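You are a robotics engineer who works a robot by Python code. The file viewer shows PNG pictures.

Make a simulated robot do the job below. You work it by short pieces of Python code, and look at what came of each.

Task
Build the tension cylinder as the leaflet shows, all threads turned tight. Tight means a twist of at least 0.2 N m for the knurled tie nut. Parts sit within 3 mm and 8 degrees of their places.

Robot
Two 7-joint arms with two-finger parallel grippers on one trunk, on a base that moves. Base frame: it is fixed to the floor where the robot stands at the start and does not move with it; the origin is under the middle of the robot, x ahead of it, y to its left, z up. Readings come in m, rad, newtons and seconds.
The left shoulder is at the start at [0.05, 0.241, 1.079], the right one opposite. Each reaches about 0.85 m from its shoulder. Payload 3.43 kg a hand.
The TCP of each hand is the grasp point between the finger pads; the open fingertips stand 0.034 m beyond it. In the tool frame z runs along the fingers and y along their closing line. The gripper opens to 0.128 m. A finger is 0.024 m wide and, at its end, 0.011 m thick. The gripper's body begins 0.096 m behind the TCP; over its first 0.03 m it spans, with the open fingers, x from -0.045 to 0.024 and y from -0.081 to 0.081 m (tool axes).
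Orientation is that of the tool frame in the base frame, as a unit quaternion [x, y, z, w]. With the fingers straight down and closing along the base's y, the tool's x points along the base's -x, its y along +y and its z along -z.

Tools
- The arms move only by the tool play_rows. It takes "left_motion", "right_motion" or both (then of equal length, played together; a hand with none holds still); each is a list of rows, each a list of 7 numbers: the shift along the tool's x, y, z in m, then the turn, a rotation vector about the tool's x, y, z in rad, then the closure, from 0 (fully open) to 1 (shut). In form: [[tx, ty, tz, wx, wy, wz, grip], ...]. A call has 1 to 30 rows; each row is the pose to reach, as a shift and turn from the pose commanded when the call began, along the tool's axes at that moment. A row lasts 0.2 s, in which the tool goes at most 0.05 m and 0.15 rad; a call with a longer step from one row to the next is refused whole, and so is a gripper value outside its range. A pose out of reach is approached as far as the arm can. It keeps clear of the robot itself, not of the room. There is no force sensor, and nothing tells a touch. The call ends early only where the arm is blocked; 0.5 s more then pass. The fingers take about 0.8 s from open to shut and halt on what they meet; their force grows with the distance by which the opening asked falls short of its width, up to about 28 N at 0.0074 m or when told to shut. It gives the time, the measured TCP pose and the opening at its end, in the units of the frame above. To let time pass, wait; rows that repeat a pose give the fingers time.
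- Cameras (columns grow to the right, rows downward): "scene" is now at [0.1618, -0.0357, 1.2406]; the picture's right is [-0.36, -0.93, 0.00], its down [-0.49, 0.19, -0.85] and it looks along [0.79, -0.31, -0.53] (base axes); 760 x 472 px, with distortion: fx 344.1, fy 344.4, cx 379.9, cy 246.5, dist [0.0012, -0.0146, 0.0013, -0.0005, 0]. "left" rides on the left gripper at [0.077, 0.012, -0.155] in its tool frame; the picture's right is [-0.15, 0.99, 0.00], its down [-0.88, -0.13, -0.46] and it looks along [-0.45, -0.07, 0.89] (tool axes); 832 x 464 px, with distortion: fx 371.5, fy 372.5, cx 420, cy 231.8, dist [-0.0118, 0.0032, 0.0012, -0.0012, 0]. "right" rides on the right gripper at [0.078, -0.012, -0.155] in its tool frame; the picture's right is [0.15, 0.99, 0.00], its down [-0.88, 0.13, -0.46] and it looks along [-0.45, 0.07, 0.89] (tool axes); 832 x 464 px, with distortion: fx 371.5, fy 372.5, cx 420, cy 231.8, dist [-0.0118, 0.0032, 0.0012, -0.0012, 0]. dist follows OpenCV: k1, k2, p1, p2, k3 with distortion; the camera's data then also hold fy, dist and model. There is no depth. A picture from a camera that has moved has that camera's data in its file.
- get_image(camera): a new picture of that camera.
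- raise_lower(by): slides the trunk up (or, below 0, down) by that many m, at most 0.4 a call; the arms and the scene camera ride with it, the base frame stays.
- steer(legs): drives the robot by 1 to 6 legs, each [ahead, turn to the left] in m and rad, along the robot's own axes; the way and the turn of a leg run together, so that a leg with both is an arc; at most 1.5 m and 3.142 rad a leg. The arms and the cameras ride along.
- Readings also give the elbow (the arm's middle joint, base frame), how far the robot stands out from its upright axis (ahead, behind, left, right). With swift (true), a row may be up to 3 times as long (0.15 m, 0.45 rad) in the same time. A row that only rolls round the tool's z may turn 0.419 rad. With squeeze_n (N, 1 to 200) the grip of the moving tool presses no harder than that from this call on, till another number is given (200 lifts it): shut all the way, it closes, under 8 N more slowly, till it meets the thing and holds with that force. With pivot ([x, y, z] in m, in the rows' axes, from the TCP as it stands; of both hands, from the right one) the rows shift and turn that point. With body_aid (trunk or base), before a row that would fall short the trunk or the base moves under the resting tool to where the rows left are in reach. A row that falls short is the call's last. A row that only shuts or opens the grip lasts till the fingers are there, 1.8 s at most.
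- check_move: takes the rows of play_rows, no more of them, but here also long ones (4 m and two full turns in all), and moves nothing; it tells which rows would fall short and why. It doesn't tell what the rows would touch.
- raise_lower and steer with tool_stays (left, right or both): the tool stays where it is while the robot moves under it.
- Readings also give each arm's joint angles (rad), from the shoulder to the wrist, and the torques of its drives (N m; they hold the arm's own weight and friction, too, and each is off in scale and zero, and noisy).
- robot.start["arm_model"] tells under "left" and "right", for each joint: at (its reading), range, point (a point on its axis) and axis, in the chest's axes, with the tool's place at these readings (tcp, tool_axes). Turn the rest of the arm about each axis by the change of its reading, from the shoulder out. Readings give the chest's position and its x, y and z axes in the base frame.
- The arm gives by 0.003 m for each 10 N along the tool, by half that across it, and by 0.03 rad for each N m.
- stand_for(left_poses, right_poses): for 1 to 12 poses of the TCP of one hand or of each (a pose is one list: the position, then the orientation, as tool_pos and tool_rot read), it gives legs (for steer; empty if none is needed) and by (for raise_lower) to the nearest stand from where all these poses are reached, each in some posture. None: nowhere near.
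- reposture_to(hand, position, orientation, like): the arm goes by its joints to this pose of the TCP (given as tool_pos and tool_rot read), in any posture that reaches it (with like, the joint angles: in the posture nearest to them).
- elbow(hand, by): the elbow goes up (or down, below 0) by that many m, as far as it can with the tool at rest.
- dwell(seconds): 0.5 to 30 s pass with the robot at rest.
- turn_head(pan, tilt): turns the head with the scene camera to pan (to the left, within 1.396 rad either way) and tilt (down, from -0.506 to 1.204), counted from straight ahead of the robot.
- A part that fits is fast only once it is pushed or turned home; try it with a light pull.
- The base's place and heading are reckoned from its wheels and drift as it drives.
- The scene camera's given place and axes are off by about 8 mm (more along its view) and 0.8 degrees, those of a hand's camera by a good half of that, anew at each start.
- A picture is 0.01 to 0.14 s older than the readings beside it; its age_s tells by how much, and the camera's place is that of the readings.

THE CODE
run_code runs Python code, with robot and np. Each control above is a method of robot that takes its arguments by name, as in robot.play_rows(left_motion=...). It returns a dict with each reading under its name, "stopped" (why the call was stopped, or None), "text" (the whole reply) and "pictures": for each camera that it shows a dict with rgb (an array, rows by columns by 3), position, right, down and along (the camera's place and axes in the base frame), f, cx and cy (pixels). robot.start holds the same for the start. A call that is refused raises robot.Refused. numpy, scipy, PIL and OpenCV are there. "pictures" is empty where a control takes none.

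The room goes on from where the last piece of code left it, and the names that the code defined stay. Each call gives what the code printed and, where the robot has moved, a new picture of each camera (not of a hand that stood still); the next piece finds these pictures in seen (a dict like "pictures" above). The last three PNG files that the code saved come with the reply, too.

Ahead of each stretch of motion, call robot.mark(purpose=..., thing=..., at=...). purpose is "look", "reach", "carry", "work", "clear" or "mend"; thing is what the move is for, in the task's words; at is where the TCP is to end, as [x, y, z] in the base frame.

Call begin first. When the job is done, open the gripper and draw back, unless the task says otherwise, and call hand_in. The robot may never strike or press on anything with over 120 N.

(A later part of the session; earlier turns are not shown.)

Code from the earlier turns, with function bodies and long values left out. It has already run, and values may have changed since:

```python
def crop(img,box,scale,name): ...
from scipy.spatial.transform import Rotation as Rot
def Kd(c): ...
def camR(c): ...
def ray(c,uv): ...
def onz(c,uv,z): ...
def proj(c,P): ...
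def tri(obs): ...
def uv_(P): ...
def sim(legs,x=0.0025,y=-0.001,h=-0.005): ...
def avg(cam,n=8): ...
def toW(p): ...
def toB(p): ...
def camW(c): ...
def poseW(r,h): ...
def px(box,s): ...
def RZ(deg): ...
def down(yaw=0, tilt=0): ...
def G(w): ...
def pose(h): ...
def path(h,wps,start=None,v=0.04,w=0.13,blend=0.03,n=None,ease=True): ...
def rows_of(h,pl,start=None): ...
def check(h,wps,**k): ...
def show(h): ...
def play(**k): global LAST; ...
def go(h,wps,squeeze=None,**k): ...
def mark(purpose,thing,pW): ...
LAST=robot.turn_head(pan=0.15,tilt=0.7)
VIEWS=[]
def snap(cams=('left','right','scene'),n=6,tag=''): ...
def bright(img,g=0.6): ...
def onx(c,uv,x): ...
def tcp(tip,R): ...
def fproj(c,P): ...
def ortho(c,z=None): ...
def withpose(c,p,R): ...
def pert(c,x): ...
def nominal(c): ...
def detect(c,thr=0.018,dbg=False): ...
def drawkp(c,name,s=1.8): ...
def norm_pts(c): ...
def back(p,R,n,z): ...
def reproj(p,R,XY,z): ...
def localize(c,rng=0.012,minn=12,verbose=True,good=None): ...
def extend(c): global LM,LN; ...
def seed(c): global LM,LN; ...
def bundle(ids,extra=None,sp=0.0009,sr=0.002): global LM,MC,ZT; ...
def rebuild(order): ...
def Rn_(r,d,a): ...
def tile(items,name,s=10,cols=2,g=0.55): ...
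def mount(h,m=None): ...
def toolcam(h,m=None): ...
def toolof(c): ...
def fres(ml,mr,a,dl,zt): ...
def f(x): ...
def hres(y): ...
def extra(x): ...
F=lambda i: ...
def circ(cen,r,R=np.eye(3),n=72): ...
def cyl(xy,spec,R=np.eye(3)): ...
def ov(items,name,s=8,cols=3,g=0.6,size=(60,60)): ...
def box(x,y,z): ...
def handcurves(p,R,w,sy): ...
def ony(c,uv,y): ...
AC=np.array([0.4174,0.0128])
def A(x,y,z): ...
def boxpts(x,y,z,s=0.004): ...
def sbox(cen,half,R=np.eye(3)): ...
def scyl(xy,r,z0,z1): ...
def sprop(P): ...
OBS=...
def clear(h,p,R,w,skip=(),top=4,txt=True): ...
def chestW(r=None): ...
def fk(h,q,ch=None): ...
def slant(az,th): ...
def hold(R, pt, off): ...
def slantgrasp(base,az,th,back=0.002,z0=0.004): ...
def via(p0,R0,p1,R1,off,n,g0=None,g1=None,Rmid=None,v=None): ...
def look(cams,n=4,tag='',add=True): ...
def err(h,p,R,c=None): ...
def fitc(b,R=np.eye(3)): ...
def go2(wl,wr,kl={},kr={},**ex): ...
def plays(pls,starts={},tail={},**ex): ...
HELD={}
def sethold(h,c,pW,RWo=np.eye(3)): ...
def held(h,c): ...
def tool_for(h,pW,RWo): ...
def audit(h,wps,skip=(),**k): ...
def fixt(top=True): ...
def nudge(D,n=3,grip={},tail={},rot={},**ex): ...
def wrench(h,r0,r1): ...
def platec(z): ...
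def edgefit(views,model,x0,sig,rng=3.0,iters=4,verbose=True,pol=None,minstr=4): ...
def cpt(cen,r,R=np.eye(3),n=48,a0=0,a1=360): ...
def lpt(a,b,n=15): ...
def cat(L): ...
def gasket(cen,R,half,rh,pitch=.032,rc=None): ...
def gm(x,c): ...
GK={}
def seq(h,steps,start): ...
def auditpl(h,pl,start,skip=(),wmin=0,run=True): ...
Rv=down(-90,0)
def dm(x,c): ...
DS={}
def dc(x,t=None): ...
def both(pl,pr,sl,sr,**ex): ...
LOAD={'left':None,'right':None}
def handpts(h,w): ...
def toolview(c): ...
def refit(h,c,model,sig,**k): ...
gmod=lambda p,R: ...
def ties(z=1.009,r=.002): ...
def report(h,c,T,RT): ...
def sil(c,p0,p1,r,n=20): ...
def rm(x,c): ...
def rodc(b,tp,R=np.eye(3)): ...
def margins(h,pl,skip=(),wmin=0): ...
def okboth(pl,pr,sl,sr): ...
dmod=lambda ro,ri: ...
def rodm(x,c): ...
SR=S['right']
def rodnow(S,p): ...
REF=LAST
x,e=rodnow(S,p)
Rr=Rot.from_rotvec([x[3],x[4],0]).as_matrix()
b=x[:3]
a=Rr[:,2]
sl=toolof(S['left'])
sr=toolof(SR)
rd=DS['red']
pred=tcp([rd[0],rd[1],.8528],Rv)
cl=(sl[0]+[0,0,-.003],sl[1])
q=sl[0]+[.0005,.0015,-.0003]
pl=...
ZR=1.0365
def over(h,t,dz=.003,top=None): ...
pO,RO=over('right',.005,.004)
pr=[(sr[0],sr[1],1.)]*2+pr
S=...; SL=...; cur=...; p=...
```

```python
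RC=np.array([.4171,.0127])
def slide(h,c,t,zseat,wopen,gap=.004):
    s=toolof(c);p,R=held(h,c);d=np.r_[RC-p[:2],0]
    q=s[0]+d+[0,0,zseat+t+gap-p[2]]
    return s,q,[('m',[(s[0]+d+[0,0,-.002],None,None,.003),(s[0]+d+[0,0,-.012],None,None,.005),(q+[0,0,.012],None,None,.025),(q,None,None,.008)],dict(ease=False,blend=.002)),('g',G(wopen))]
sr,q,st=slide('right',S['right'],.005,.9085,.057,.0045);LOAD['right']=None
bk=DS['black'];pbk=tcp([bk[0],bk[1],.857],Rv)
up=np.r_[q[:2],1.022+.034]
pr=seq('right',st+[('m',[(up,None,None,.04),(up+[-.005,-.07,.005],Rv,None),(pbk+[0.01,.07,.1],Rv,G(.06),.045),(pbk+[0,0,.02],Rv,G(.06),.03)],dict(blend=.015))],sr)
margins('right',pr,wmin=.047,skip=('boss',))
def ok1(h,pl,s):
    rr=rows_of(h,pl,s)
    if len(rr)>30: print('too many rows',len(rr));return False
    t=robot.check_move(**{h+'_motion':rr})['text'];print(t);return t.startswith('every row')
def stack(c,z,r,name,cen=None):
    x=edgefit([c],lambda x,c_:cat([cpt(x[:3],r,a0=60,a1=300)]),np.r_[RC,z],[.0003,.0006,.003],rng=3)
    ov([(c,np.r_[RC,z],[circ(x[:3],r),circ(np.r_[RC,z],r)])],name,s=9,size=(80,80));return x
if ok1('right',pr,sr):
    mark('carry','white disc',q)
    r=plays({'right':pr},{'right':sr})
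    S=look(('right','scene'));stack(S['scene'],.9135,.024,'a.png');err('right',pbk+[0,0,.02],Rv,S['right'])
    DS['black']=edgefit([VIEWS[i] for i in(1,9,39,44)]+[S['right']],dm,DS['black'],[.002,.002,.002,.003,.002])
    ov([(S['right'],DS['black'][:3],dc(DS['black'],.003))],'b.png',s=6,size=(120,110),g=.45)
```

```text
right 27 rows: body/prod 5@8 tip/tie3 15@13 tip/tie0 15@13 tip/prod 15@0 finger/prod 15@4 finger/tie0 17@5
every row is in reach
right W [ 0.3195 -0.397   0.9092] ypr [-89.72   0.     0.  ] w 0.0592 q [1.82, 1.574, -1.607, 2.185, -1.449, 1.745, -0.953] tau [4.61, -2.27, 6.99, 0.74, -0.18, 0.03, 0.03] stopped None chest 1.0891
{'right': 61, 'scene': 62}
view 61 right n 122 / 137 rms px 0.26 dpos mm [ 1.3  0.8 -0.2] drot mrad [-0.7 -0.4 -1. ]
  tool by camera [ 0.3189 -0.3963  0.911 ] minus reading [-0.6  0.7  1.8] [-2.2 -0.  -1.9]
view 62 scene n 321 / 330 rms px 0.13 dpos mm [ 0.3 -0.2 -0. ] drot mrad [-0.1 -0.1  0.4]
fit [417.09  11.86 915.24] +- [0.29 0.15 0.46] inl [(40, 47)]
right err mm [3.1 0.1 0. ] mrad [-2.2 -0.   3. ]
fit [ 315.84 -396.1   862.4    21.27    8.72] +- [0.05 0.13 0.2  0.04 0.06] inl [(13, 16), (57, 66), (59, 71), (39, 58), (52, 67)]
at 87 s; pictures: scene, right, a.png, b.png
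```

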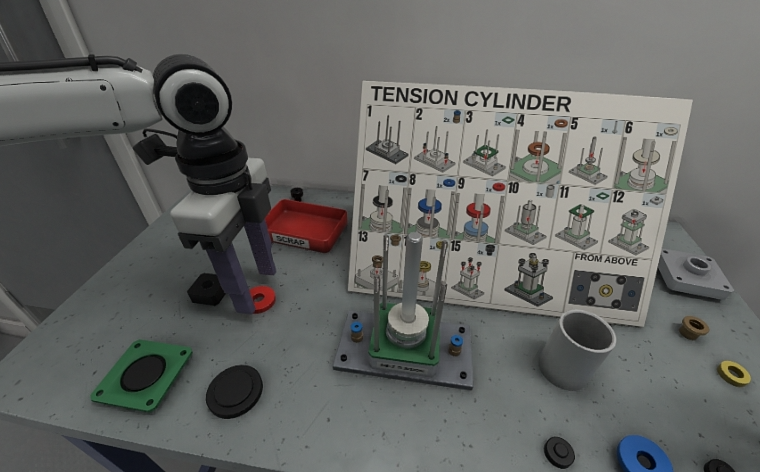

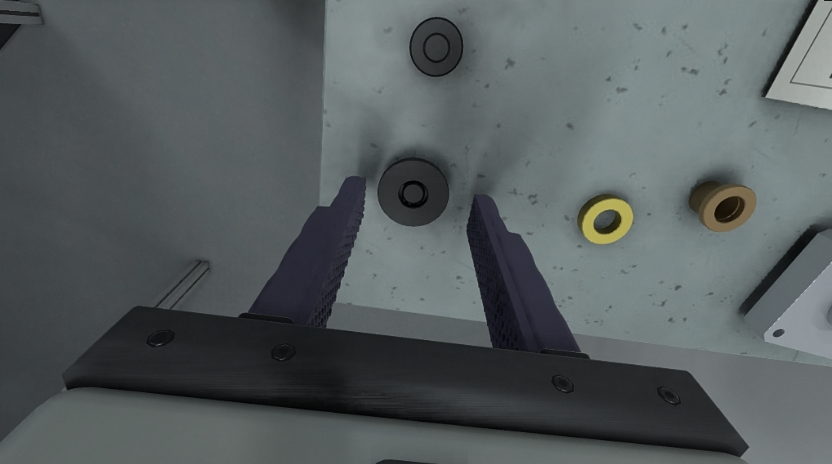

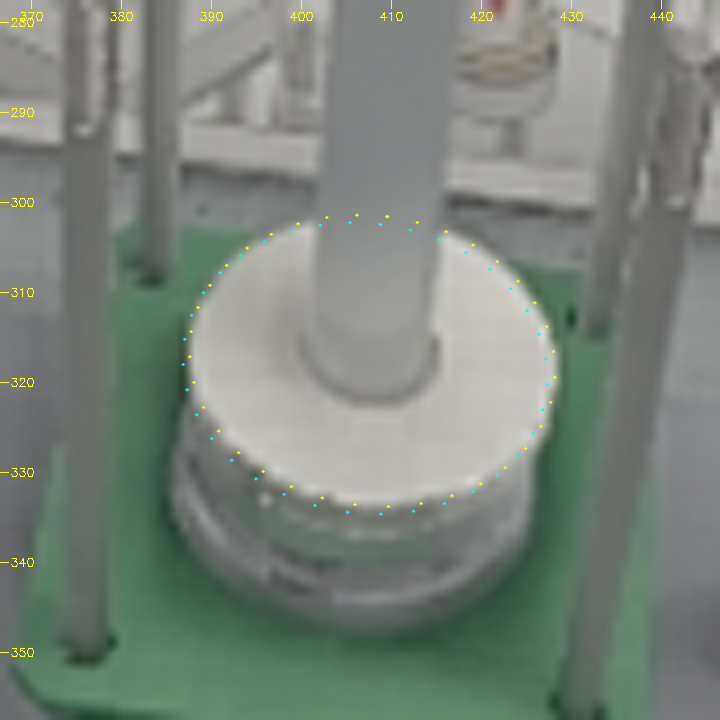

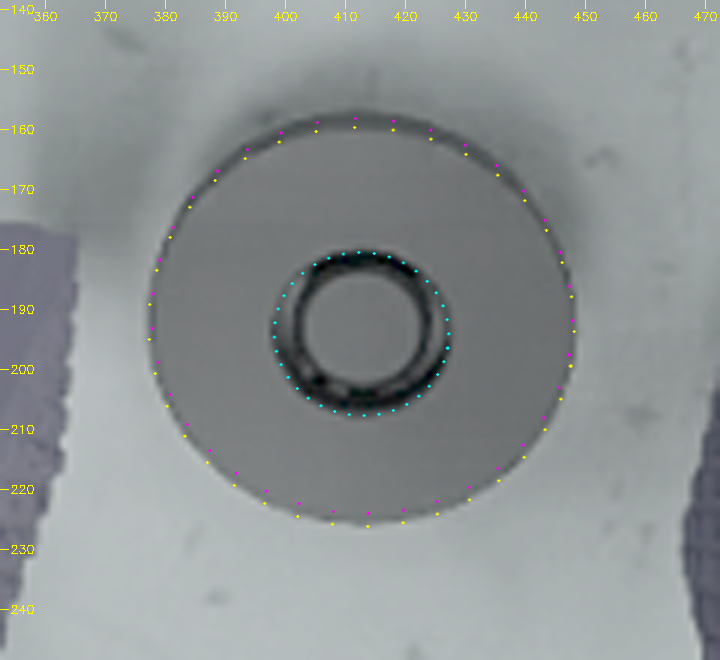

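```python
def fetch(h,c,x,t,ztip,way,top=None,dz=.004,lift=.025):
    """down, close, lift, carry over the rod; x = fitted top circle of the ring"""
    s=toolof(c);pg=tcp([x[0],x[1],ztip],Rv)
    HELD[h]=(Rv.T@(x[:3]-pg),Rv.T.copy());LOAD[h]=np.vstack([circ((0,0,z),x[3]) for z in(0,-t)])
    pO,RO=over(h,t,dz,np.r_[RC,ZR] if top is None else top);sg=-1 if h=='right' else 1
    pl=seq(h,[('m',[(pg+[0,0,.008],Rv,None,.008),(pg,Rv,None,.004)],dict(ease=False)),('g',1.),
      ('m',[(pg+[0,0,lift],None,None,.012)]+[(np.array(w_),RO,None,.04) for w_ in way]+[(pO+[-.012,sg*.045,.02],RO,None,.035),(pO+[0,0,.018],RO,None,.02),(pO,RO,None,.006)],dict(blend=.02))],s)
    return s,pl,pO
def hovercheck(h,S,ro,ri,t,name='a.png',top=None):
    top=np.r_[RC,ZR] if top is None else top
    hp,hR=refit(h,S[h],dmod(ro,ri),[.0015,.001,.0005,.005,.005,.0001],rng=4);HELD[h]=(hp,hR)
    p,R=report(h,S[h],top+[0,0,t],np.eye(3))
    cur=[circ(p,ro,R),circ(p,ri,R),circ(top,.0058),circ(top-[0,0,.002],.008)]
    ov([(S[h],p,cur)]+([(S['scene'],p,cur)] if 'scene' in S else []),name,s=7,size=(100,100),g=.5)
bk=DS['black']
sr,pr,pO=fetch('right',S['right'],bk,.0044,.8565,[(.34,-.24,1.03)])
margins('right',pr,wmin=.042)
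if ok1('right',pr,sr):
    mark('carry','black disc',pO)
    r=plays({'right':pr},{'right':sr})
    S=look(('right','scene'));hovercheck('right',S,.0213,.0087,.0044)
```

```text
right 26 rows: tip/table 6@3 load/table 8@3 tip/prod 13@25 load/prod 14@25 tip/tie0 34@25 tip/tie2 34@25
every row is in reach
right W [0.4158 0.0132 1.0748] ypr [-89.87   0.     0.  ] w 0.0418 q [2.101, 0.134, -1.55, 1.363, -1.068, 1.759, -0.29] tau [11.61, 2.96, 6.74, -1.88, -0.09, 0.18, -0.03] stopped None chest 1.0885
{'right': 63, 'scene': 64}
view 63 right n 139 / 167 rms px 0.23 dpos mm [-0.2 -0.5  0.5] drot mrad [-0.8 -0.5 -1. ]
  tool by camera [0.4161 0.0119 1.0746] minus reading [ 0.3 -1.3 -0.2] [-2.  -0.5  0.6]
view 64 scene n 321 / 327 rms px 0.14 dpos mm [ 0.1 -0.1 -0.1] drot mrad [-0.1 -0.6  0.4]
fit [-0.1  -0.76  0.16  0.1   0.36 -0.  ] +- [0.08 0.19 0.37 4.71 4.8  0.1 ] inl [(44, 56)]
right part minus place mm [-1.11 -1.66  5.77] mrad [-1.9 -0.1  2.8]
at 94 s; pictures: scene, right, a.png
```

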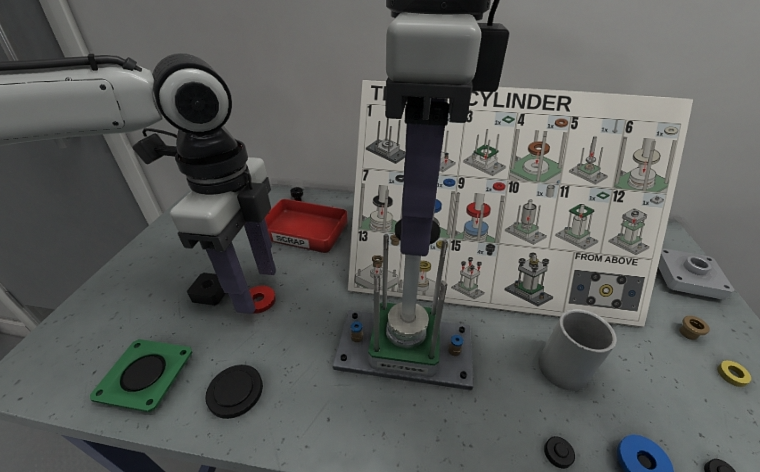

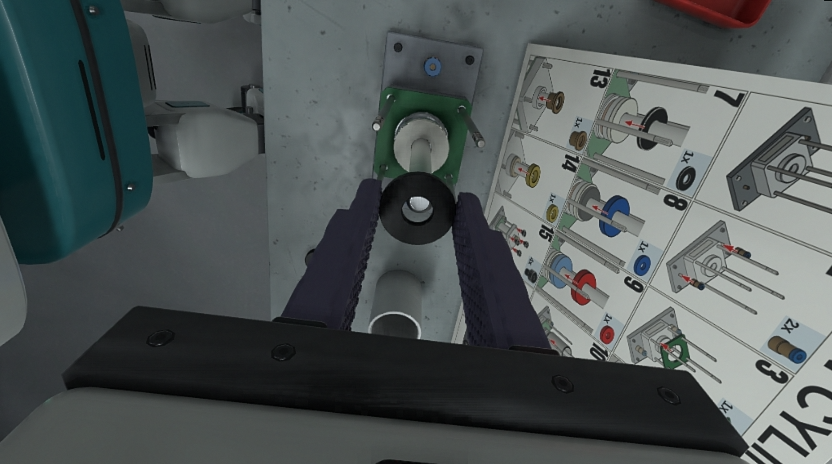

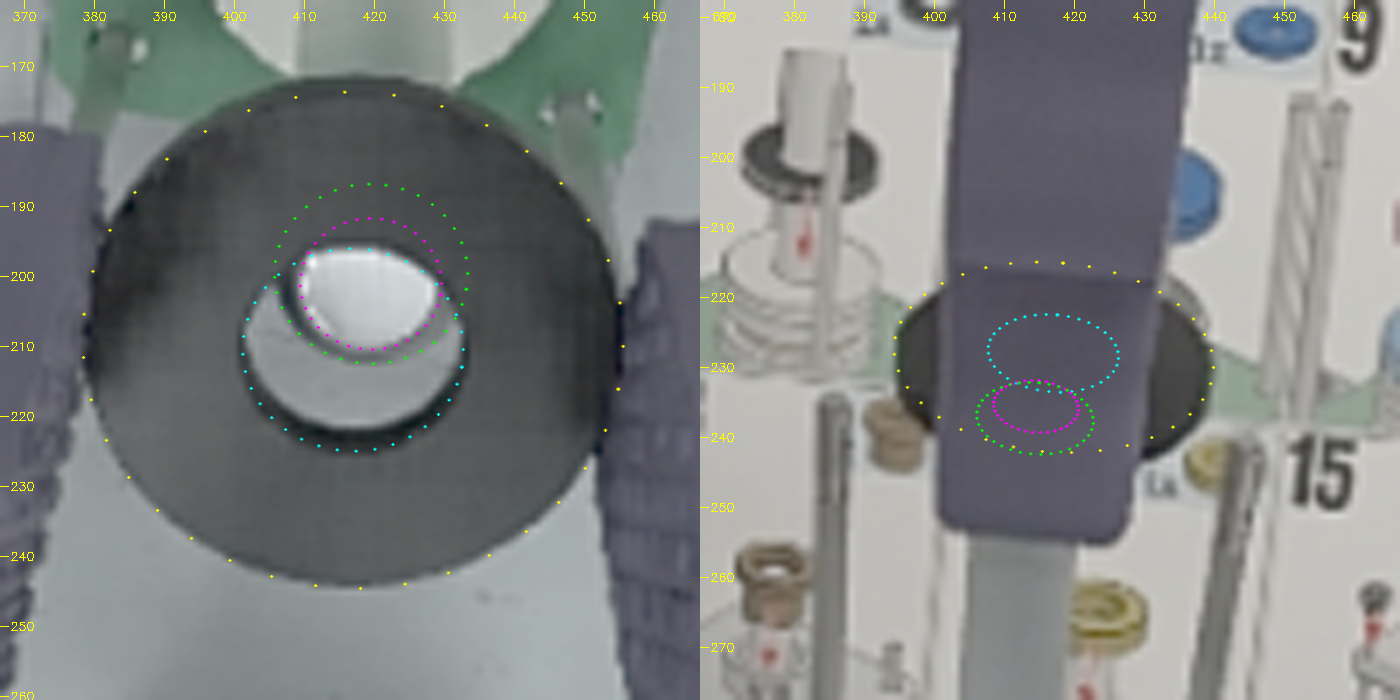

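```python
RC=np.array([.4170,.0126])
def slide(h,c,t,zseat,wopen,gap=.004,ztop=None):
    s=toolof(c);p,R=held(h,c);d=np.r_[RC-p[:2],0];g0=p[2]-t-(ZR if ztop is None else ztop)
    q=s[0]+d+[0,0,zseat+t+gap-p[2]]
    return s,q,[('m',[(s[0]+d+[0,0,-max(g0-.003,.0005)],None,None,.004)],dict(ease=False)),('m',[(s[0]+d+[0,0,-g0-.007],None,None,.004),(q+[0,0,.012],None,None,.025),(q,None,None,.008)],dict(ease=False,blend=.002)),('g',G(wopen))]
sr,q,st=slide('right',S['right'],.0044,.9143,.054,.003);LOAD['right']=None
bl=DS['blue'];pbl=tcp([bl[0],bl[1],.8575],Rv)
up=np.r_[q[:2],1.022+.034]
pr=seq('right',st+[('m',[(up,None,None,.04),(up+[-.008,-.07,.005],Rv,None),(pbl+[0.005,.04,.1],Rv,G(.064),.045),(pbl+[0,0,.02],Rv,G(.064),.03)],dict(blend=.015))],sr)
margins('right',pr,wmin=.042,skip=('boss',))
if ok1('right',pr,sr):
    mark('carry','black disc',q)
    r=plays({'right':pr},{'right':sr})
    S=look(('right','scene'));stack(S['scene'],.9187,.0213,'a.png');err('right',pbl+[0,0,.02],Rv,S['right'])
    DS['blue']=edgefit([VIEWS[i] for i in(1,7,9,39,44,49)]+[S['right']],dm,DS['blue'],[.002,.002,.002,.003,.002])
```

```text
right 24 rows: body/prod 9@9 finger/prod 13@9 tip/prod 13@5 tip/tie0 15@14 tip/tie3 15@14 finger/tie2 16@10
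every row is in reach
right W [ 0.3146 -0.2352  0.9117] ypr [-90.13   0.1    0.06] w 0.0641 q [1.885, 1.119, -1.676, 2.349, -1.347, 1.6, -0.342] tau [7.79, -2.54, 6.29, -0.58, -0.18, 0.14, -0.03] stopped None chest 1.0883
{'right': 65, 'scene': 66}
view 65 right n 71 / 89 rms px 0.29 dpos mm [ 1.1  0.3 -0.1] drot mrad [-0.6 -0.2 -1.1]
  tool by camera [ 0.3151 -0.236   0.9114] minus reading [ 0.5 -0.8 -0.3] [-0.  -0.   0.1]
view 66 scene n 286 / 297 rms px 0.13 dpos mm [ 0.2 -0.1  0. ] drot mrad [-0.3 -0.2  0.3]
fit [416.94  13.17 915.08] +- [0.29 0.15 0.47] inl [(39, 45)]
right err mm [-1.5  0.2 -0.1] mrad [ 1.7 -1.  -2.1]
fit [ 316.6  -236.15  865.7    24.11    8.68] +- [0.03 0.04 0.1  0.03 0.03] inl [(39, 55), (52, 55), (63, 71), (54, 63), (49, 59), (64, 71), (55, 72)]
at 99 s; pictures: scene, right, a.png
```

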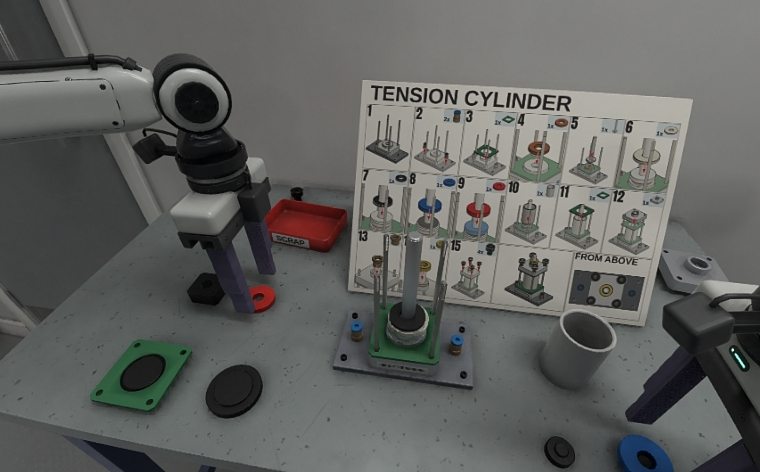

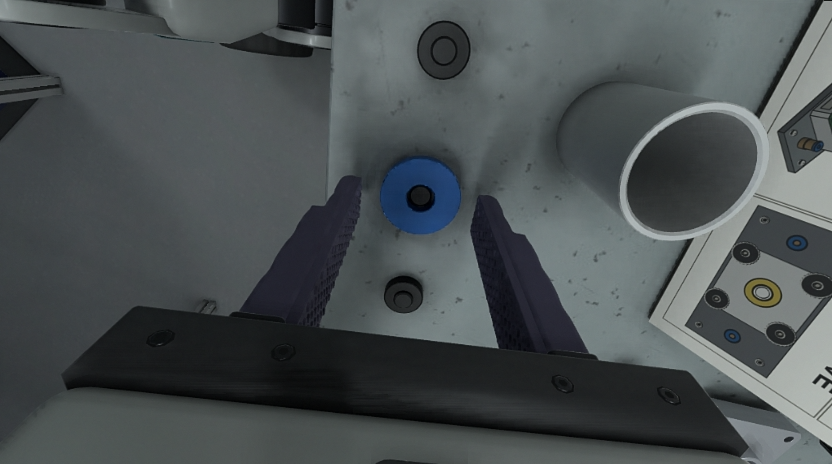

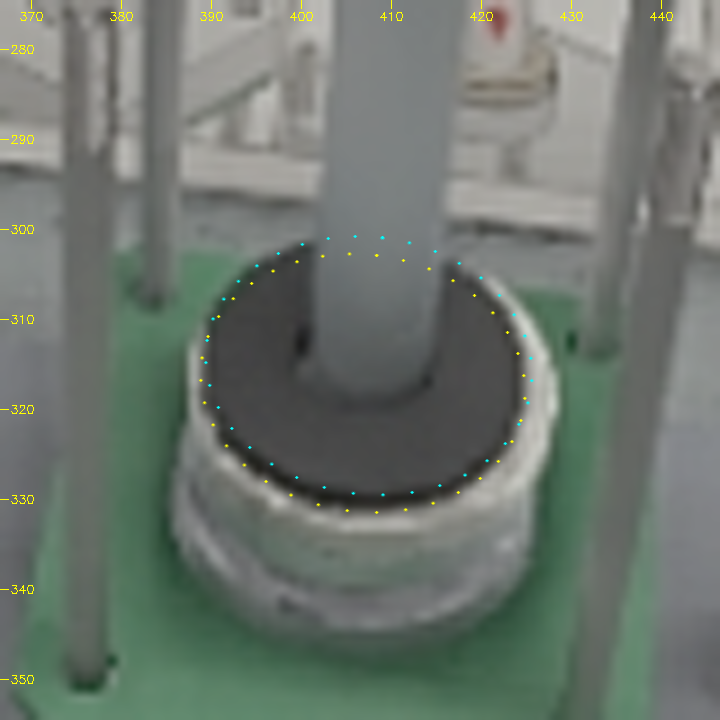

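```python
bl=DS['blue']
sr,pr,pO=fetch('right',S['right'],bl,.0077,.8575,[(.335,-.16,1.03)])
margins('right',pr,wmin=.047)
if ok1('right',pr,sr):
    mark('carry','blue disc',pO)
    r=plays({'right':pr},{'right':sr})
    S=look(('right','scene'));hovercheck('right',S,.0241,.0086,.0077)
```

```text
right 22 rows: tip/table 7@3 load/table 8@3 tip/prod 16@21 load/prod 16@21 tip/barrel 34@8 tip/tie0 35@21
every row is in reach
right W [0.4167 0.0134 1.0732] ypr [-90.03   0.1    0.06] w 0.0475 q [2.108, 0.133, -1.566, 1.361, -1.061, 1.747, -0.291] tau [11.49, 2.74, 6.65, -1.67, -0.21, -0.02, 0.01] stopped None chest 1.0869
{'right': 67, 'scene': 68}
view 67 right n 136 / 155 rms px 0.22 dpos mm [ 0.3 -0.4 -0.2] drot mrad [-1.   0.2 -0.8]
  tool by camera [0.4174 0.0124 1.073 ] minus reading [ 0.7 -1.  -0.2] [-2.  -1.1 -2. ]
view 68 scene n 320 / 332 rms px 0.14 dpos mm [ 0.1 -0.1 -0. ] drot mrad [-0.1 -0.4  0.4]
fit [-0.12 -1.01  0.21  0.61  1.45 -0.  ] +- [0.08 0.18 0.36 4.55 4.75 0.1 ] inl [(47, 65)]
right part minus place mm [ 0.37 -1.2   3.22] mrad [ 0.3 -0.6 -2.5]
at 105 s; pictures: scene, right, a.png
```

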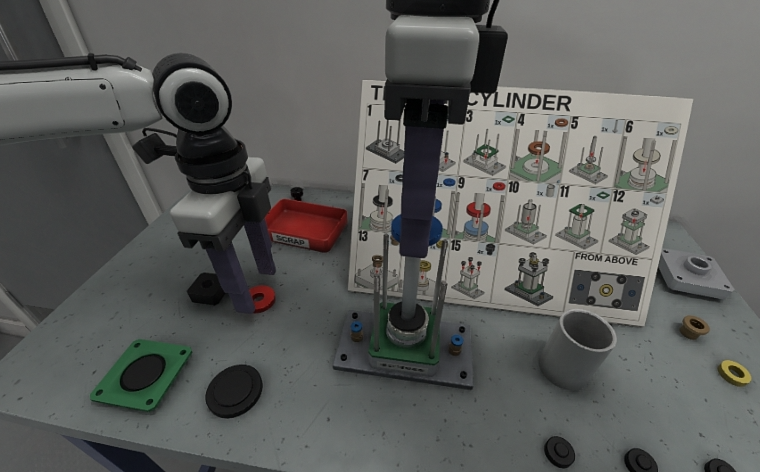

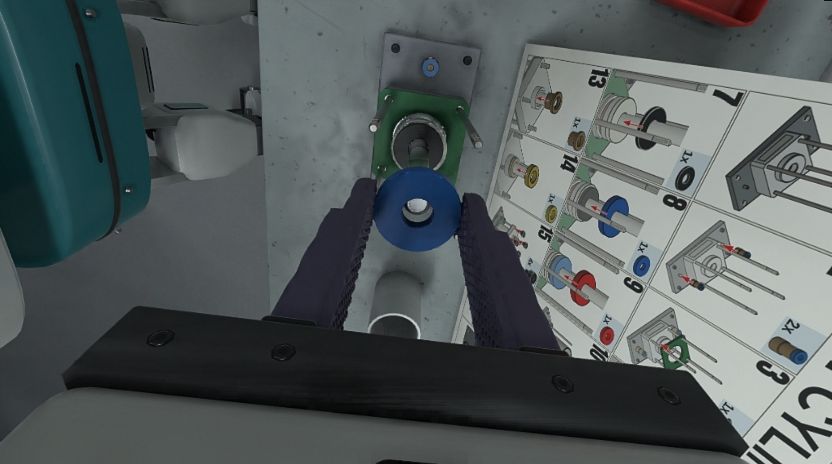

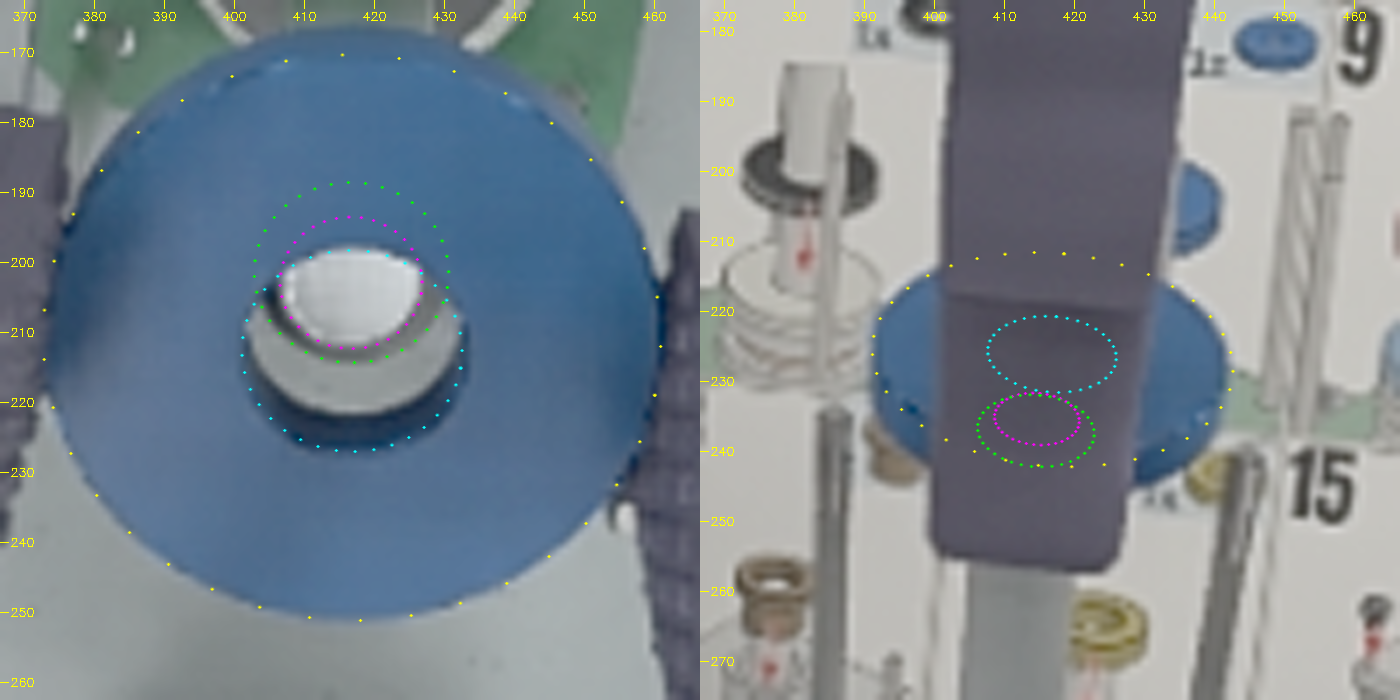

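```python
BR=edgefit([VIEWS[i] for i in(1,65,49,7,9)],dm,np.r_[.418,-.1855,.929,.028,.0248],[.002,.002,.002,.001,.001],rng=2)
sr,q,st=slide('right',S['right'],.0077,.9187,.058,.002);LOAD['right']=None
pba=tcp([BR[0],BR[1],.899],Rv)
up=np.r_[q[:2],1.022+.034]
pr=seq('right',st+[('m',[(up,None,None,.04),(up+[0,-.07,.005],Rv,None),(pba+[0,.0,.085],Rv,G(.074),.04),(pba+[0,0,.04],Rv,G(.074),.025)],dict(blend=.015))],sr)
margins('right',pr,wmin=.047,skip=('boss',))
if ok1('right',pr,sr):
    mark('carry','blue disc',q)
    r=plays({'right':pr},{'right':sr})
    S=look(('right','scene'));SR=S['right'];stack(S['scene'],.9264,.024,'a.png');err('right',pba+[0,0,.04],Rv,S['right'])
    DS['red']=edgefit([VIEWS[i] for i in(0,1,3,7,35,38)]+[SL],dm,DS['red'],[.002,.002,.002,.003,.002])
    sl,pl,pO=fetch('left',SL,DS['red'],.0084,.8528,[(.44,.15,1.03)])
    margins('left',pl,wmin=.046);print(ok1('left',pl,sl))
```

```text
fit [ 419.3  -185.29  928.85   28.53   25.01] +- [0.09 0.05 0.12 0.04 0.04] inl [(55, 70), (40, 49), (31, 41), (55, 59), (47, 54)]
right 22 rows: tip/barrel 12@21 body/prod 13@8 tip/tie0 14@13 tip/tie3 14@13 finger/prod 15@8 tip/prod 15@4
every row is in reach
right W [ 0.4198 -0.1849  0.9706] ypr [-89.87   0.01  -0.26] w 0.0731 q [1.955, 0.766, -1.658, 1.871, -1.25, 1.662, -0.463] tau [10.41, -1.71, 7.32, -1.12, -0.15, 0.05, -0.07] stopped None chest 1.0866
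{'right': 69, 'scene': 70}
view 69 right n 105 / 136 rms px 0.20 dpos mm [ 1.2 -0.1  0.8] drot mrad [-0.9  1.1  0.4]
  tool by camera [ 0.419  -0.1842  0.9718] minus reading [-0.7  0.6  1.2] [ 0.1 -0.9 -2.2]
view 70 scene n 315 / 326 rms px 0.14 dpos mm [ 0.2 -0.2  0. ] drot mrad [-0.1 -0.2  0.3]
fit [416.98  13.6  926.92] +- [0.29 0.15 0.45] inl [(36, 41)]
right err mm [-0.3  1.  -1.2] mrad [0.4 3.6 0.1]
fit [464.94 233.09 858.58  23.42   8.42] +- [0.04 0.03 0.07 0.03 0.04] inl [(56, 65), (65, 71), (56, 71), (64, 69), (67, 71), (61, 71), (49, 72)]
left 21 rows: load/table 0@3 tip/table 3@3 load/prod 15@20 tip/prod 16@20 load/rodbase 25@2 load/tie0 36@20
every row is in reach
True
at 110 s; pictures: scene, right, a.png
```

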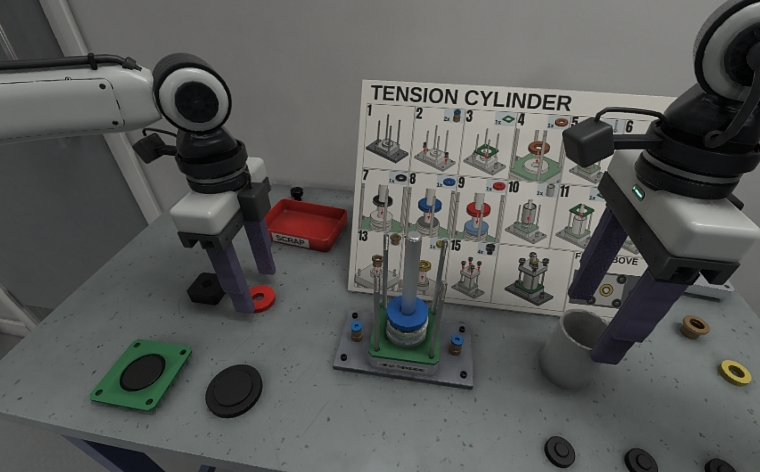

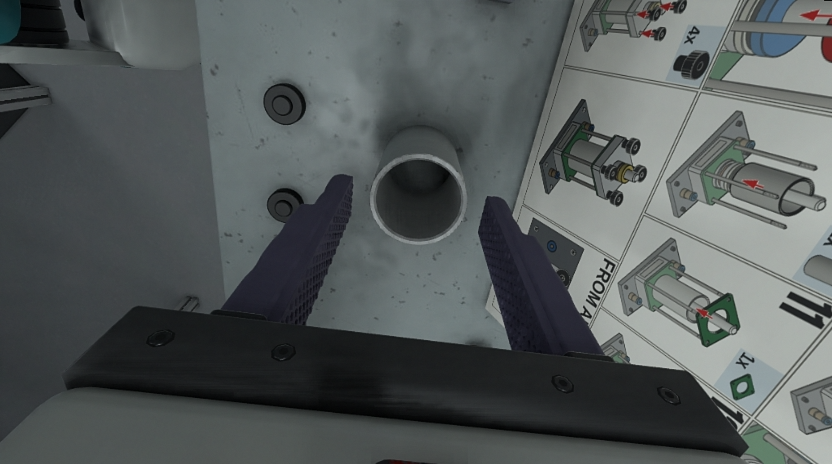

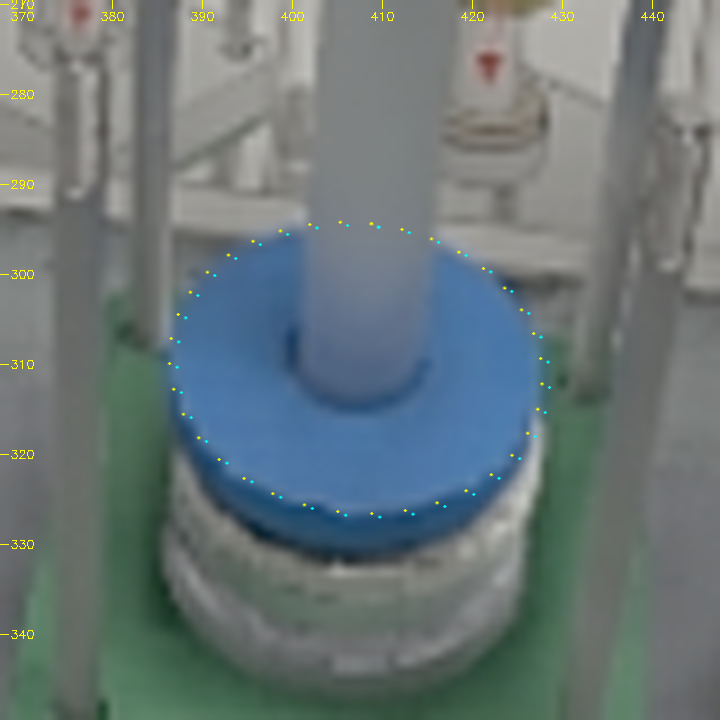

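```python
SL=look(('left',),add=False)['left']
sl,pl,pO=fetch('left',SL,DS['red'],.0084,.8532,[(.44,.15,1.03)])
if ok1('left',pl,sl):
    mark('carry','red disc',pO)
    r=plays({'left':pl},{'left':sl})
    S=look(('left','scene'));hovercheck('left',S,.0234,.0084,.0084)
```

```text
{'left': 71}
view 71 left n 103 / 115 rms px 0.30 dpos mm [1.1 0.6 0.4] drot mrad [ 0.5 -0.3 -0.1]
  tool by camera [0.4658 0.2318 0.9074] minus reading [ 1.7 -0.9  1.2] [-0.3 -1.3 -0.3]
every row is in reach
left W [0.4153 0.0138 1.0748] ypr [-90.13   0.16  -0.04] w 0.0451 q [2.213, 0.209, -1.7, 1.433, 2.19, -1.674, -0.361] tau [11.88, 3.11, 5.31, -3.88, -0.11, -0.06, -0.06] stopped None chest 1.0865
{'left': 72, 'scene': 73}
view 72 left n 75 / 88 rms px 0.18 dpos mm [0.5 0.9 0.6] drot mrad [-0.3  1.2  1.3]
  tool by camera [0.4157 0.013  1.0754] minus reading [ 0.4 -0.9  0.6] [-1.1  0.5 -1.6]
view 73 scene n 361 / 373 rms px 0.15 dpos mm [ 0.1 -0.1 -0.1] drot mrad [-0.1 -0.5  0.3]
fit [-0.28 -0.34 -0.35  1.97 -0.81 -0.  ] +- [0.08 0.18 0.36 4.6  4.82 0.1 ] inl [(42, 57)]
left part minus place mm [-1.61  0.08  1.5 ] mrad [ 3.6  0.4 -3.9]
at 115 s; pictures: scene, left, a.png
```

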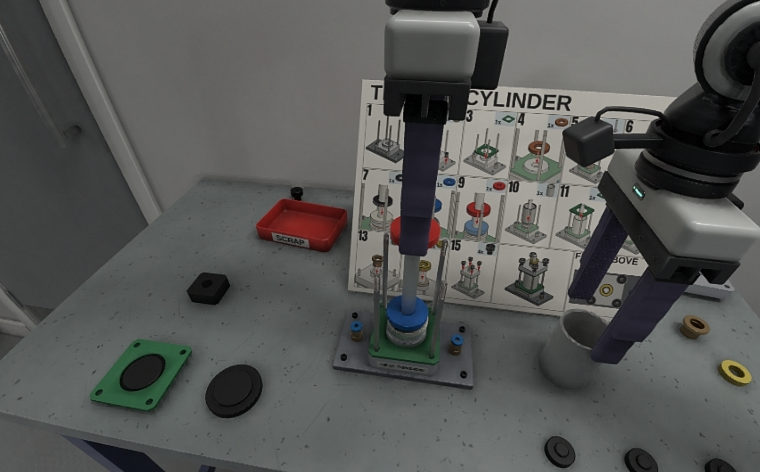

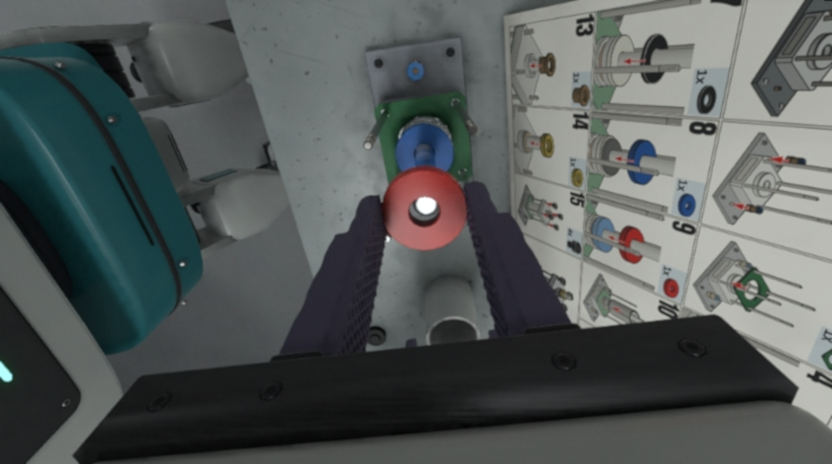

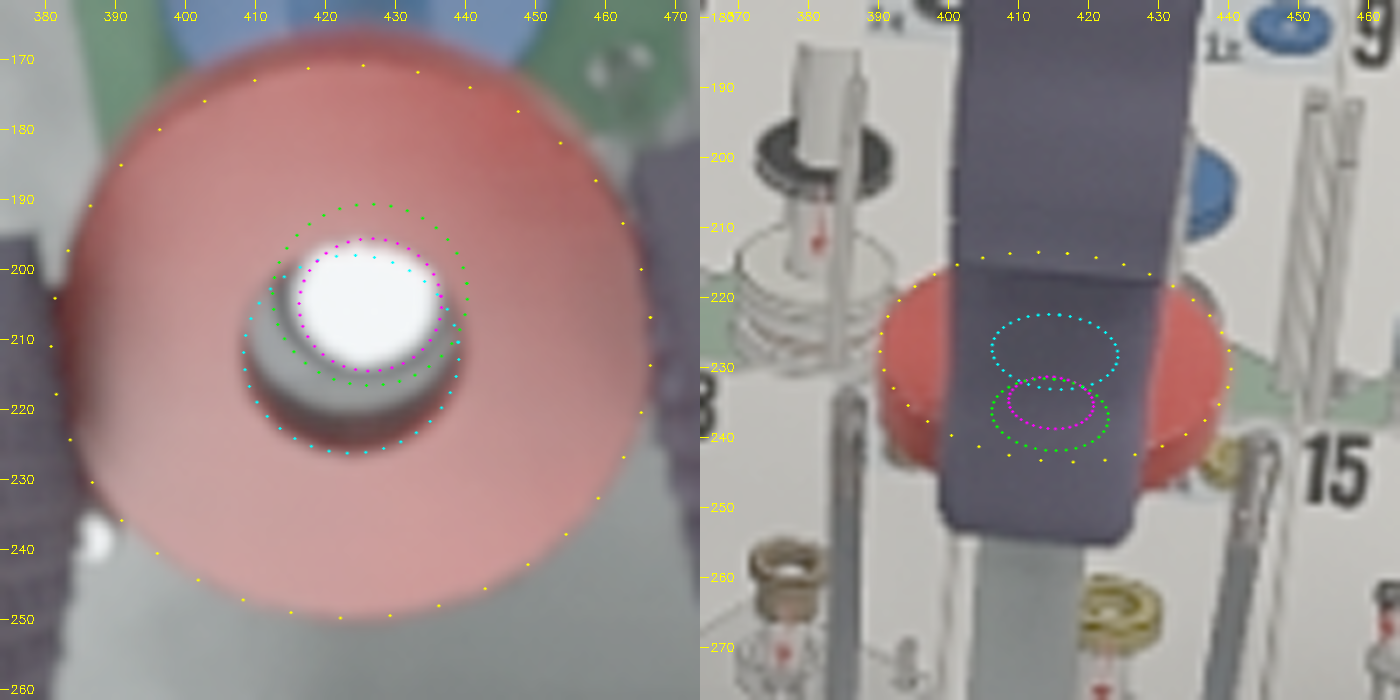

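```python
RC=np.array([.4167,.0127])
SR=look(('right',),add=False)['right'];sr=toolof(SR)
BR=edgefit([VIEWS[i] for i in(1,65,49,7,9)]+[SR],dm,BR,[.002,.002,.002,.001,.001],rng=2);pba=tcp([BR[0],BR[1],.899],Rv)
sl,q,st=slide('left',S['left'],.0084,.9267,.057,.001);LOAD['left']=None
g1=GK['g1'];Rg=down(-90+np.degrees(g1[3]),0);pgk=tcp([g1[0],g1[1],0.8565],Rg)
up=np.r_[q[:2],1.022+.034]
pl=seq('left',st+[('m',[(up,None,None,.04),(up+[-.008,.07,.005],Rv,None),(pgk+[0.005,-.04,.1],Rg,G(.1),.045),(pgk+[0,0,.022],Rg,G(.1),.03)],dict(blend=.015))],sl)
pr=seq('right',[('m',[(pba+[0,0,.01],Rv,None,.01),(pba,Rv,None,.004)],dict(n=len(pl)))],sr);pr.append(pr[-1][:2]+(1.,))
margins('left',pl,wmin=.045,skip=('boss',));margins('right',pr[:-1])
if okboth(pl,pr,sl,sr):
    mark('carry','red disc',q)
    r=both(pl,pr,sl,sr)
    S=look(('left','right','scene'));SL=S['left'];stack(S['scene'],.9351,.0234,'a.png');err('right',pba,Rv,S['right']);err('left',pgk+[0,0,.022],Rg,SL)
    xb=edgefit([S['right']],dm,BR,[.002,.002,.0001,.0001,.0001]);sethold('right',S['right'],xb[:3])
    ov([(S['right'],xb[:3],dc(xb,.0788))],'b.png',s=5,size=(160,160))
```

```text
{'right': 74}
view 74 right n 126 / 142 rms px 0.24 dpos mm [ 1.2 -0.2  0.9] drot mrad [-0.6  0.9  0.5]
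  tool by camera [ 0.419  -0.1841  0.9722] minus reading [-0.9  0.7  1.3] [-1.1  0.1 -2.2]
fit [ 419.26 -185.3   929.     28.6    25.  ] +- [0.06 0.04 0.09 0.03 0.04] inl [(58, 71), (36, 57), (28, 40), (57, 59), (50, 55), (54, 68)]
left 24 rows: tip/prod 14@2 finger/prod 14@4 tip/tie2 15@13 tip/tie1 15@13 finger/tie1 17@9 finger/tie2 17@9
right 24 rows: tip/barrel 8@17 finger/barrel 13@23 tip/table 49@23 tip/card 50@23 tip/prop 51@23 finger/card 83@3
every row is in reach
left W [0.3284 0.3179 0.9116] ypr [-90.28   0.19   0.37] w 0.1003 q [2.065, 1.356, -1.88, 2.267, 1.756, -1.641, -0.675] tau [7.19, -2.87, 5.43, -1.24, -0.09, 0.03, -0.01] stopped None chest 1.089
right W [ 0.4209 -0.1865  0.9325] ypr [-89.87   0.11  -0.2 ] w 0.0567 q [1.883, 0.785, -1.693, 1.911, -1.328, 1.593, -0.456] tau [10.52, -0.86, 7.43, -0.75, -0.16, 0.03, -0.03] stopped None chest 1.089
{'left': 75, 'right': 76, 'scene': 77}
view 75 left n 103 / 109 rms px 0.30 dpos mm [ 1.5 -1.   0.8] drot mrad [-1.1  1.3 -0.5]
  tool by camera [0.3289 0.317  0.9127] minus reading [ 0.5 -0.8  1.1] [ 1.5  2.8 -0.3]
view 76 right n 101 / 119 rms px 0.25 dpos mm [ 1.5 -0.4  0.7] drot mrad [ 0.2 -0.5 -0.1]
  tool by camera [ 0.4205 -0.1863  0.9342] minus reading [-0.4  0.2  1.7] [-1.6 -0.8 -2.1]
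view 77 scene n 345 / 356 rms px 0.15 dpos mm [ 0.3 -0.1  0. ] drot mrad [-0.1 -0.1  0.2]
fit [416.69  13.43 935.86] +- [0.29 0.14 0.43] inl [(39, 45)]
right err mm [ 1.2 -1.   1.2] mrad [0.4 2.6 0.1]
left err mm [-0.2 -0.5  0.2] mrad [ 4.7 -3.6 -0.5]
fit [ 420.53 -185.26  929.01   28.71   24.98] +- [0.06 0.08 0.1  0.05 0.06] inl [(49, 69)]
right in hand [1.0328 0.0426 5.2377]
at 121 s; pictures: scene, right, left, a.png, b.png
```

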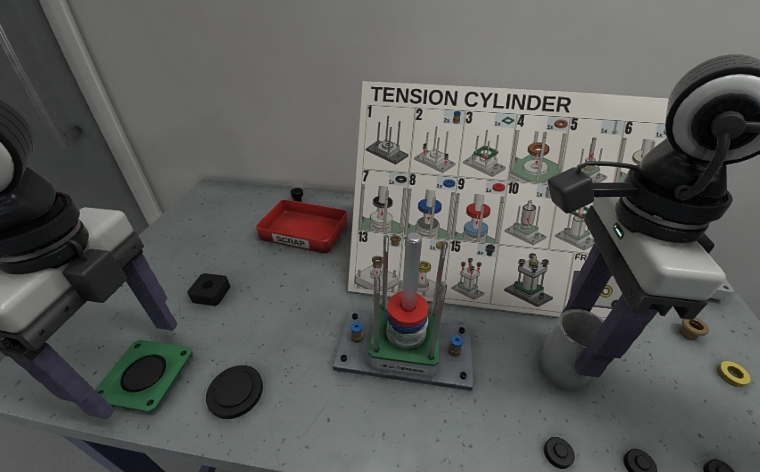

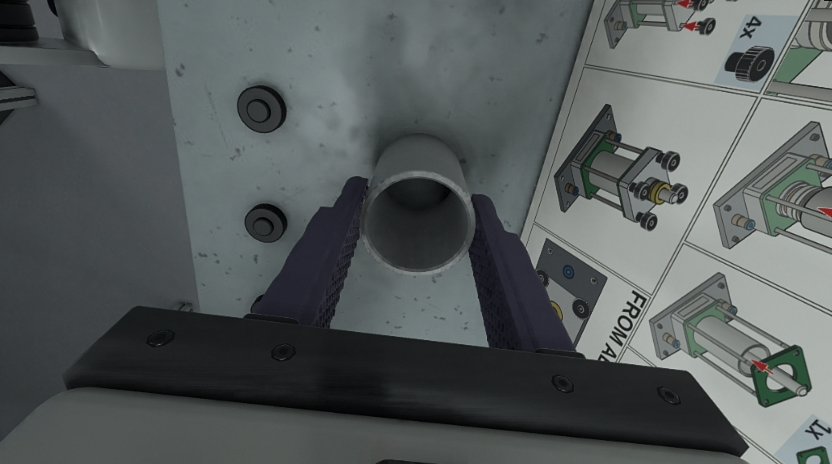

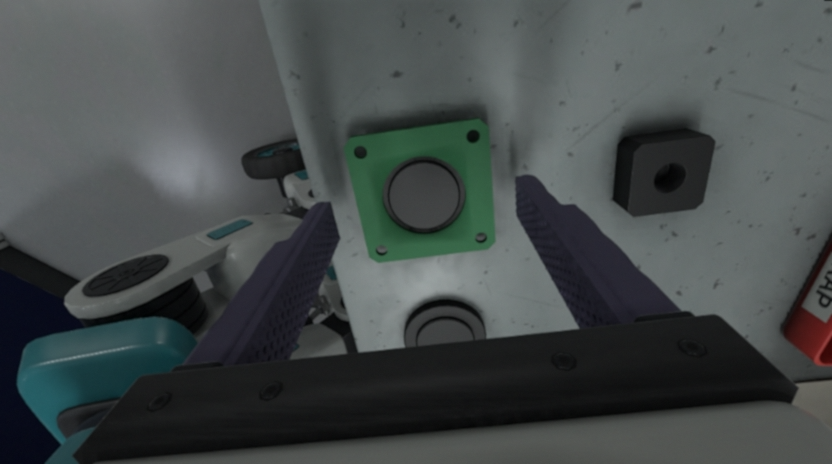

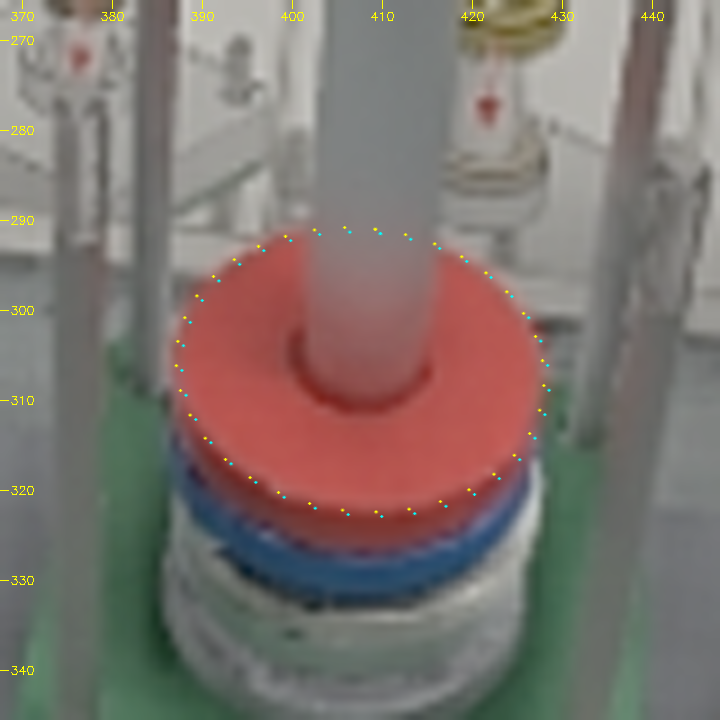

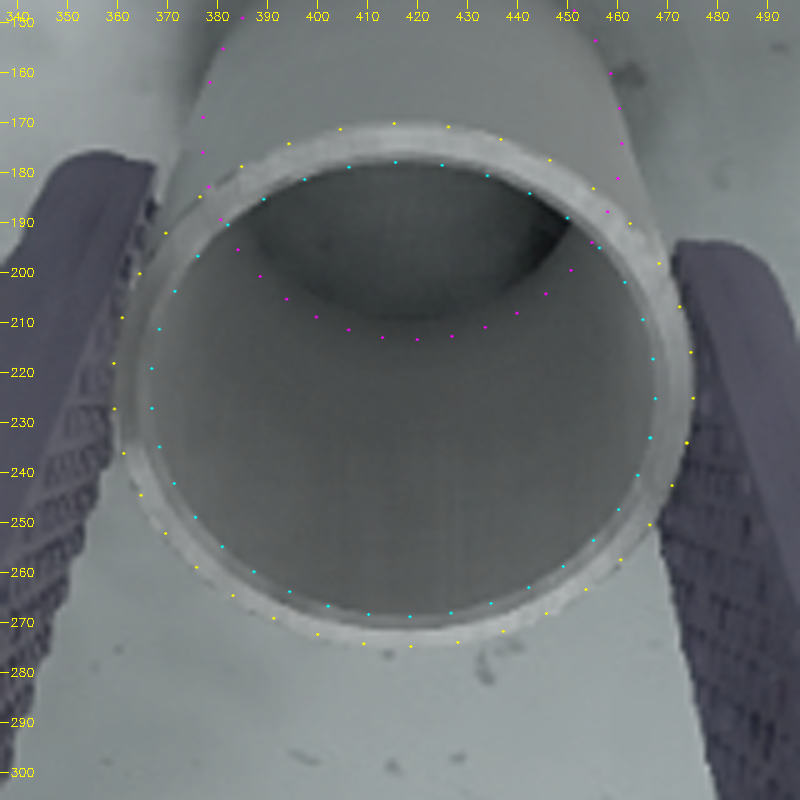

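```python
HB=.0789
OBS.pop('barrel');OBS['boss']=scyl(A(0,0,0),.0241,.88,.9357)
LOAD['right']=np.vstack([circ((0,0,z),r) for z in np.linspace(0,-HB,9) for r in(.025,.0287)])
sr=toolof(S['right']);BC=np.array([.4171,.0130])
pB,RB=tool_for('right',np.r_[BC,.9357+.004+HB],np.eye(3));hi=1.052+HB-(.9357+.004+HB)
pr=seq('right',[('m',[(sr[0]+[0,0,.03],None,None,.02),(np.r_[sr[0][0],-.135,pB[2]+hi-.01],RB,None,.04),(pB+[0,-.05,hi+.003],RB,None,.03),(pB+[0,0,hi],RB,None,.025),(pB+[0,0,.015],RB,None,.025),(pB,RB,None,.007)],dict(blend=.015))],sr)
margins('right',pr,wmin=.057)
def barm(x,c):
    R=Rot.from_rotvec([x[3],x[4],0]).as_matrix();t=x[:3];a=R[:,2];b=t-a*HB
    if c['cam']=='scene': return cat([cpt(b,.0287,R,30,125,235)]+sil(c,b+a*.004,t-a*.005,.0287))
    return cat([cpt(t,.0287,R),cpt(t,.025,R,24,30,150),cpt(b,.0287,R,30,25,155)])
def barnow(S,name='a.png'):
    p,R=held('right',S['right']);x=edgefit([S['right'],S['scene']],barm,np.r_[p,0,0],[.001,.001,.001,.01,.01],rng=2.5)
    R=Rot.from_rotvec([x[3],x[4],0]).as_matrix();b=x[:3]-R[:,2]*HB;print('barrel bottom',b*1e3,'by hand alone',(p-held('right',S['right'])[1][:,2]*HB)*1e3)
    cur=[circ(x[:3],.0287,R),circ(b,.0287,R),circ(np.r_[BC,.9357],.0234)]
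    ov([(S['right'],x[:3]-R[:,2]*.03,cur),(S['scene'],b+[0,0,.02],cur)],name,s=4.5,size=(150,170));return b,R
if ok1('right',pr,sr):
    mark('carry','barrel',pB)
    r=plays({'right':pr},{'right':sr})
    S=look(('right','scene'));b,R=barnow(S)
```

```text
right 19 rows: load/boss 4@18 load/table 6@0 load/tie1 13@14 load/tie0 13@13 load/tie2 14@14 load/tie3 14@13
every row is in reach
right W [0.4147 0.013  1.0227] ypr [-89.87   0.07  -0.36] w 0.0567 q [2.126, 0.154, -1.724, 1.475, -1.018, 1.571, -0.291] tau [12.27, 1.83, 7.08, -2.52, -0.18, 0.11, -0.01] stopped None chest 1.0885
{'right': 78, 'scene': 79}
view 78 right n 111 / 134 rms px 0.25 dpos mm [ 2.2 -1.1  0.6] drot mrad [-1.8 -0.4 -1.1]
  tool by camera [0.4158 0.0124 1.0232] minus reading [ 1.  -0.7  0.5] [-1.2 -1.5 -2.4]
view 79 scene n 355 / 371 rms px 0.14 dpos mm [ 0.1 -0.2 -0. ] drot mrad [-0.1 -0.6  0.3]
fit [ 415.82   13.48 1017.93    3.02    7.89] +- [0.07 0.08 0.22 1.75 1.89] inl [(56, 84), (45, 64)]
barrel bottom [415.2011  13.7187 939.0288] by hand alone [415.6089  13.355  939.0151]
at 125 s; pictures: scene, right, a.png
```

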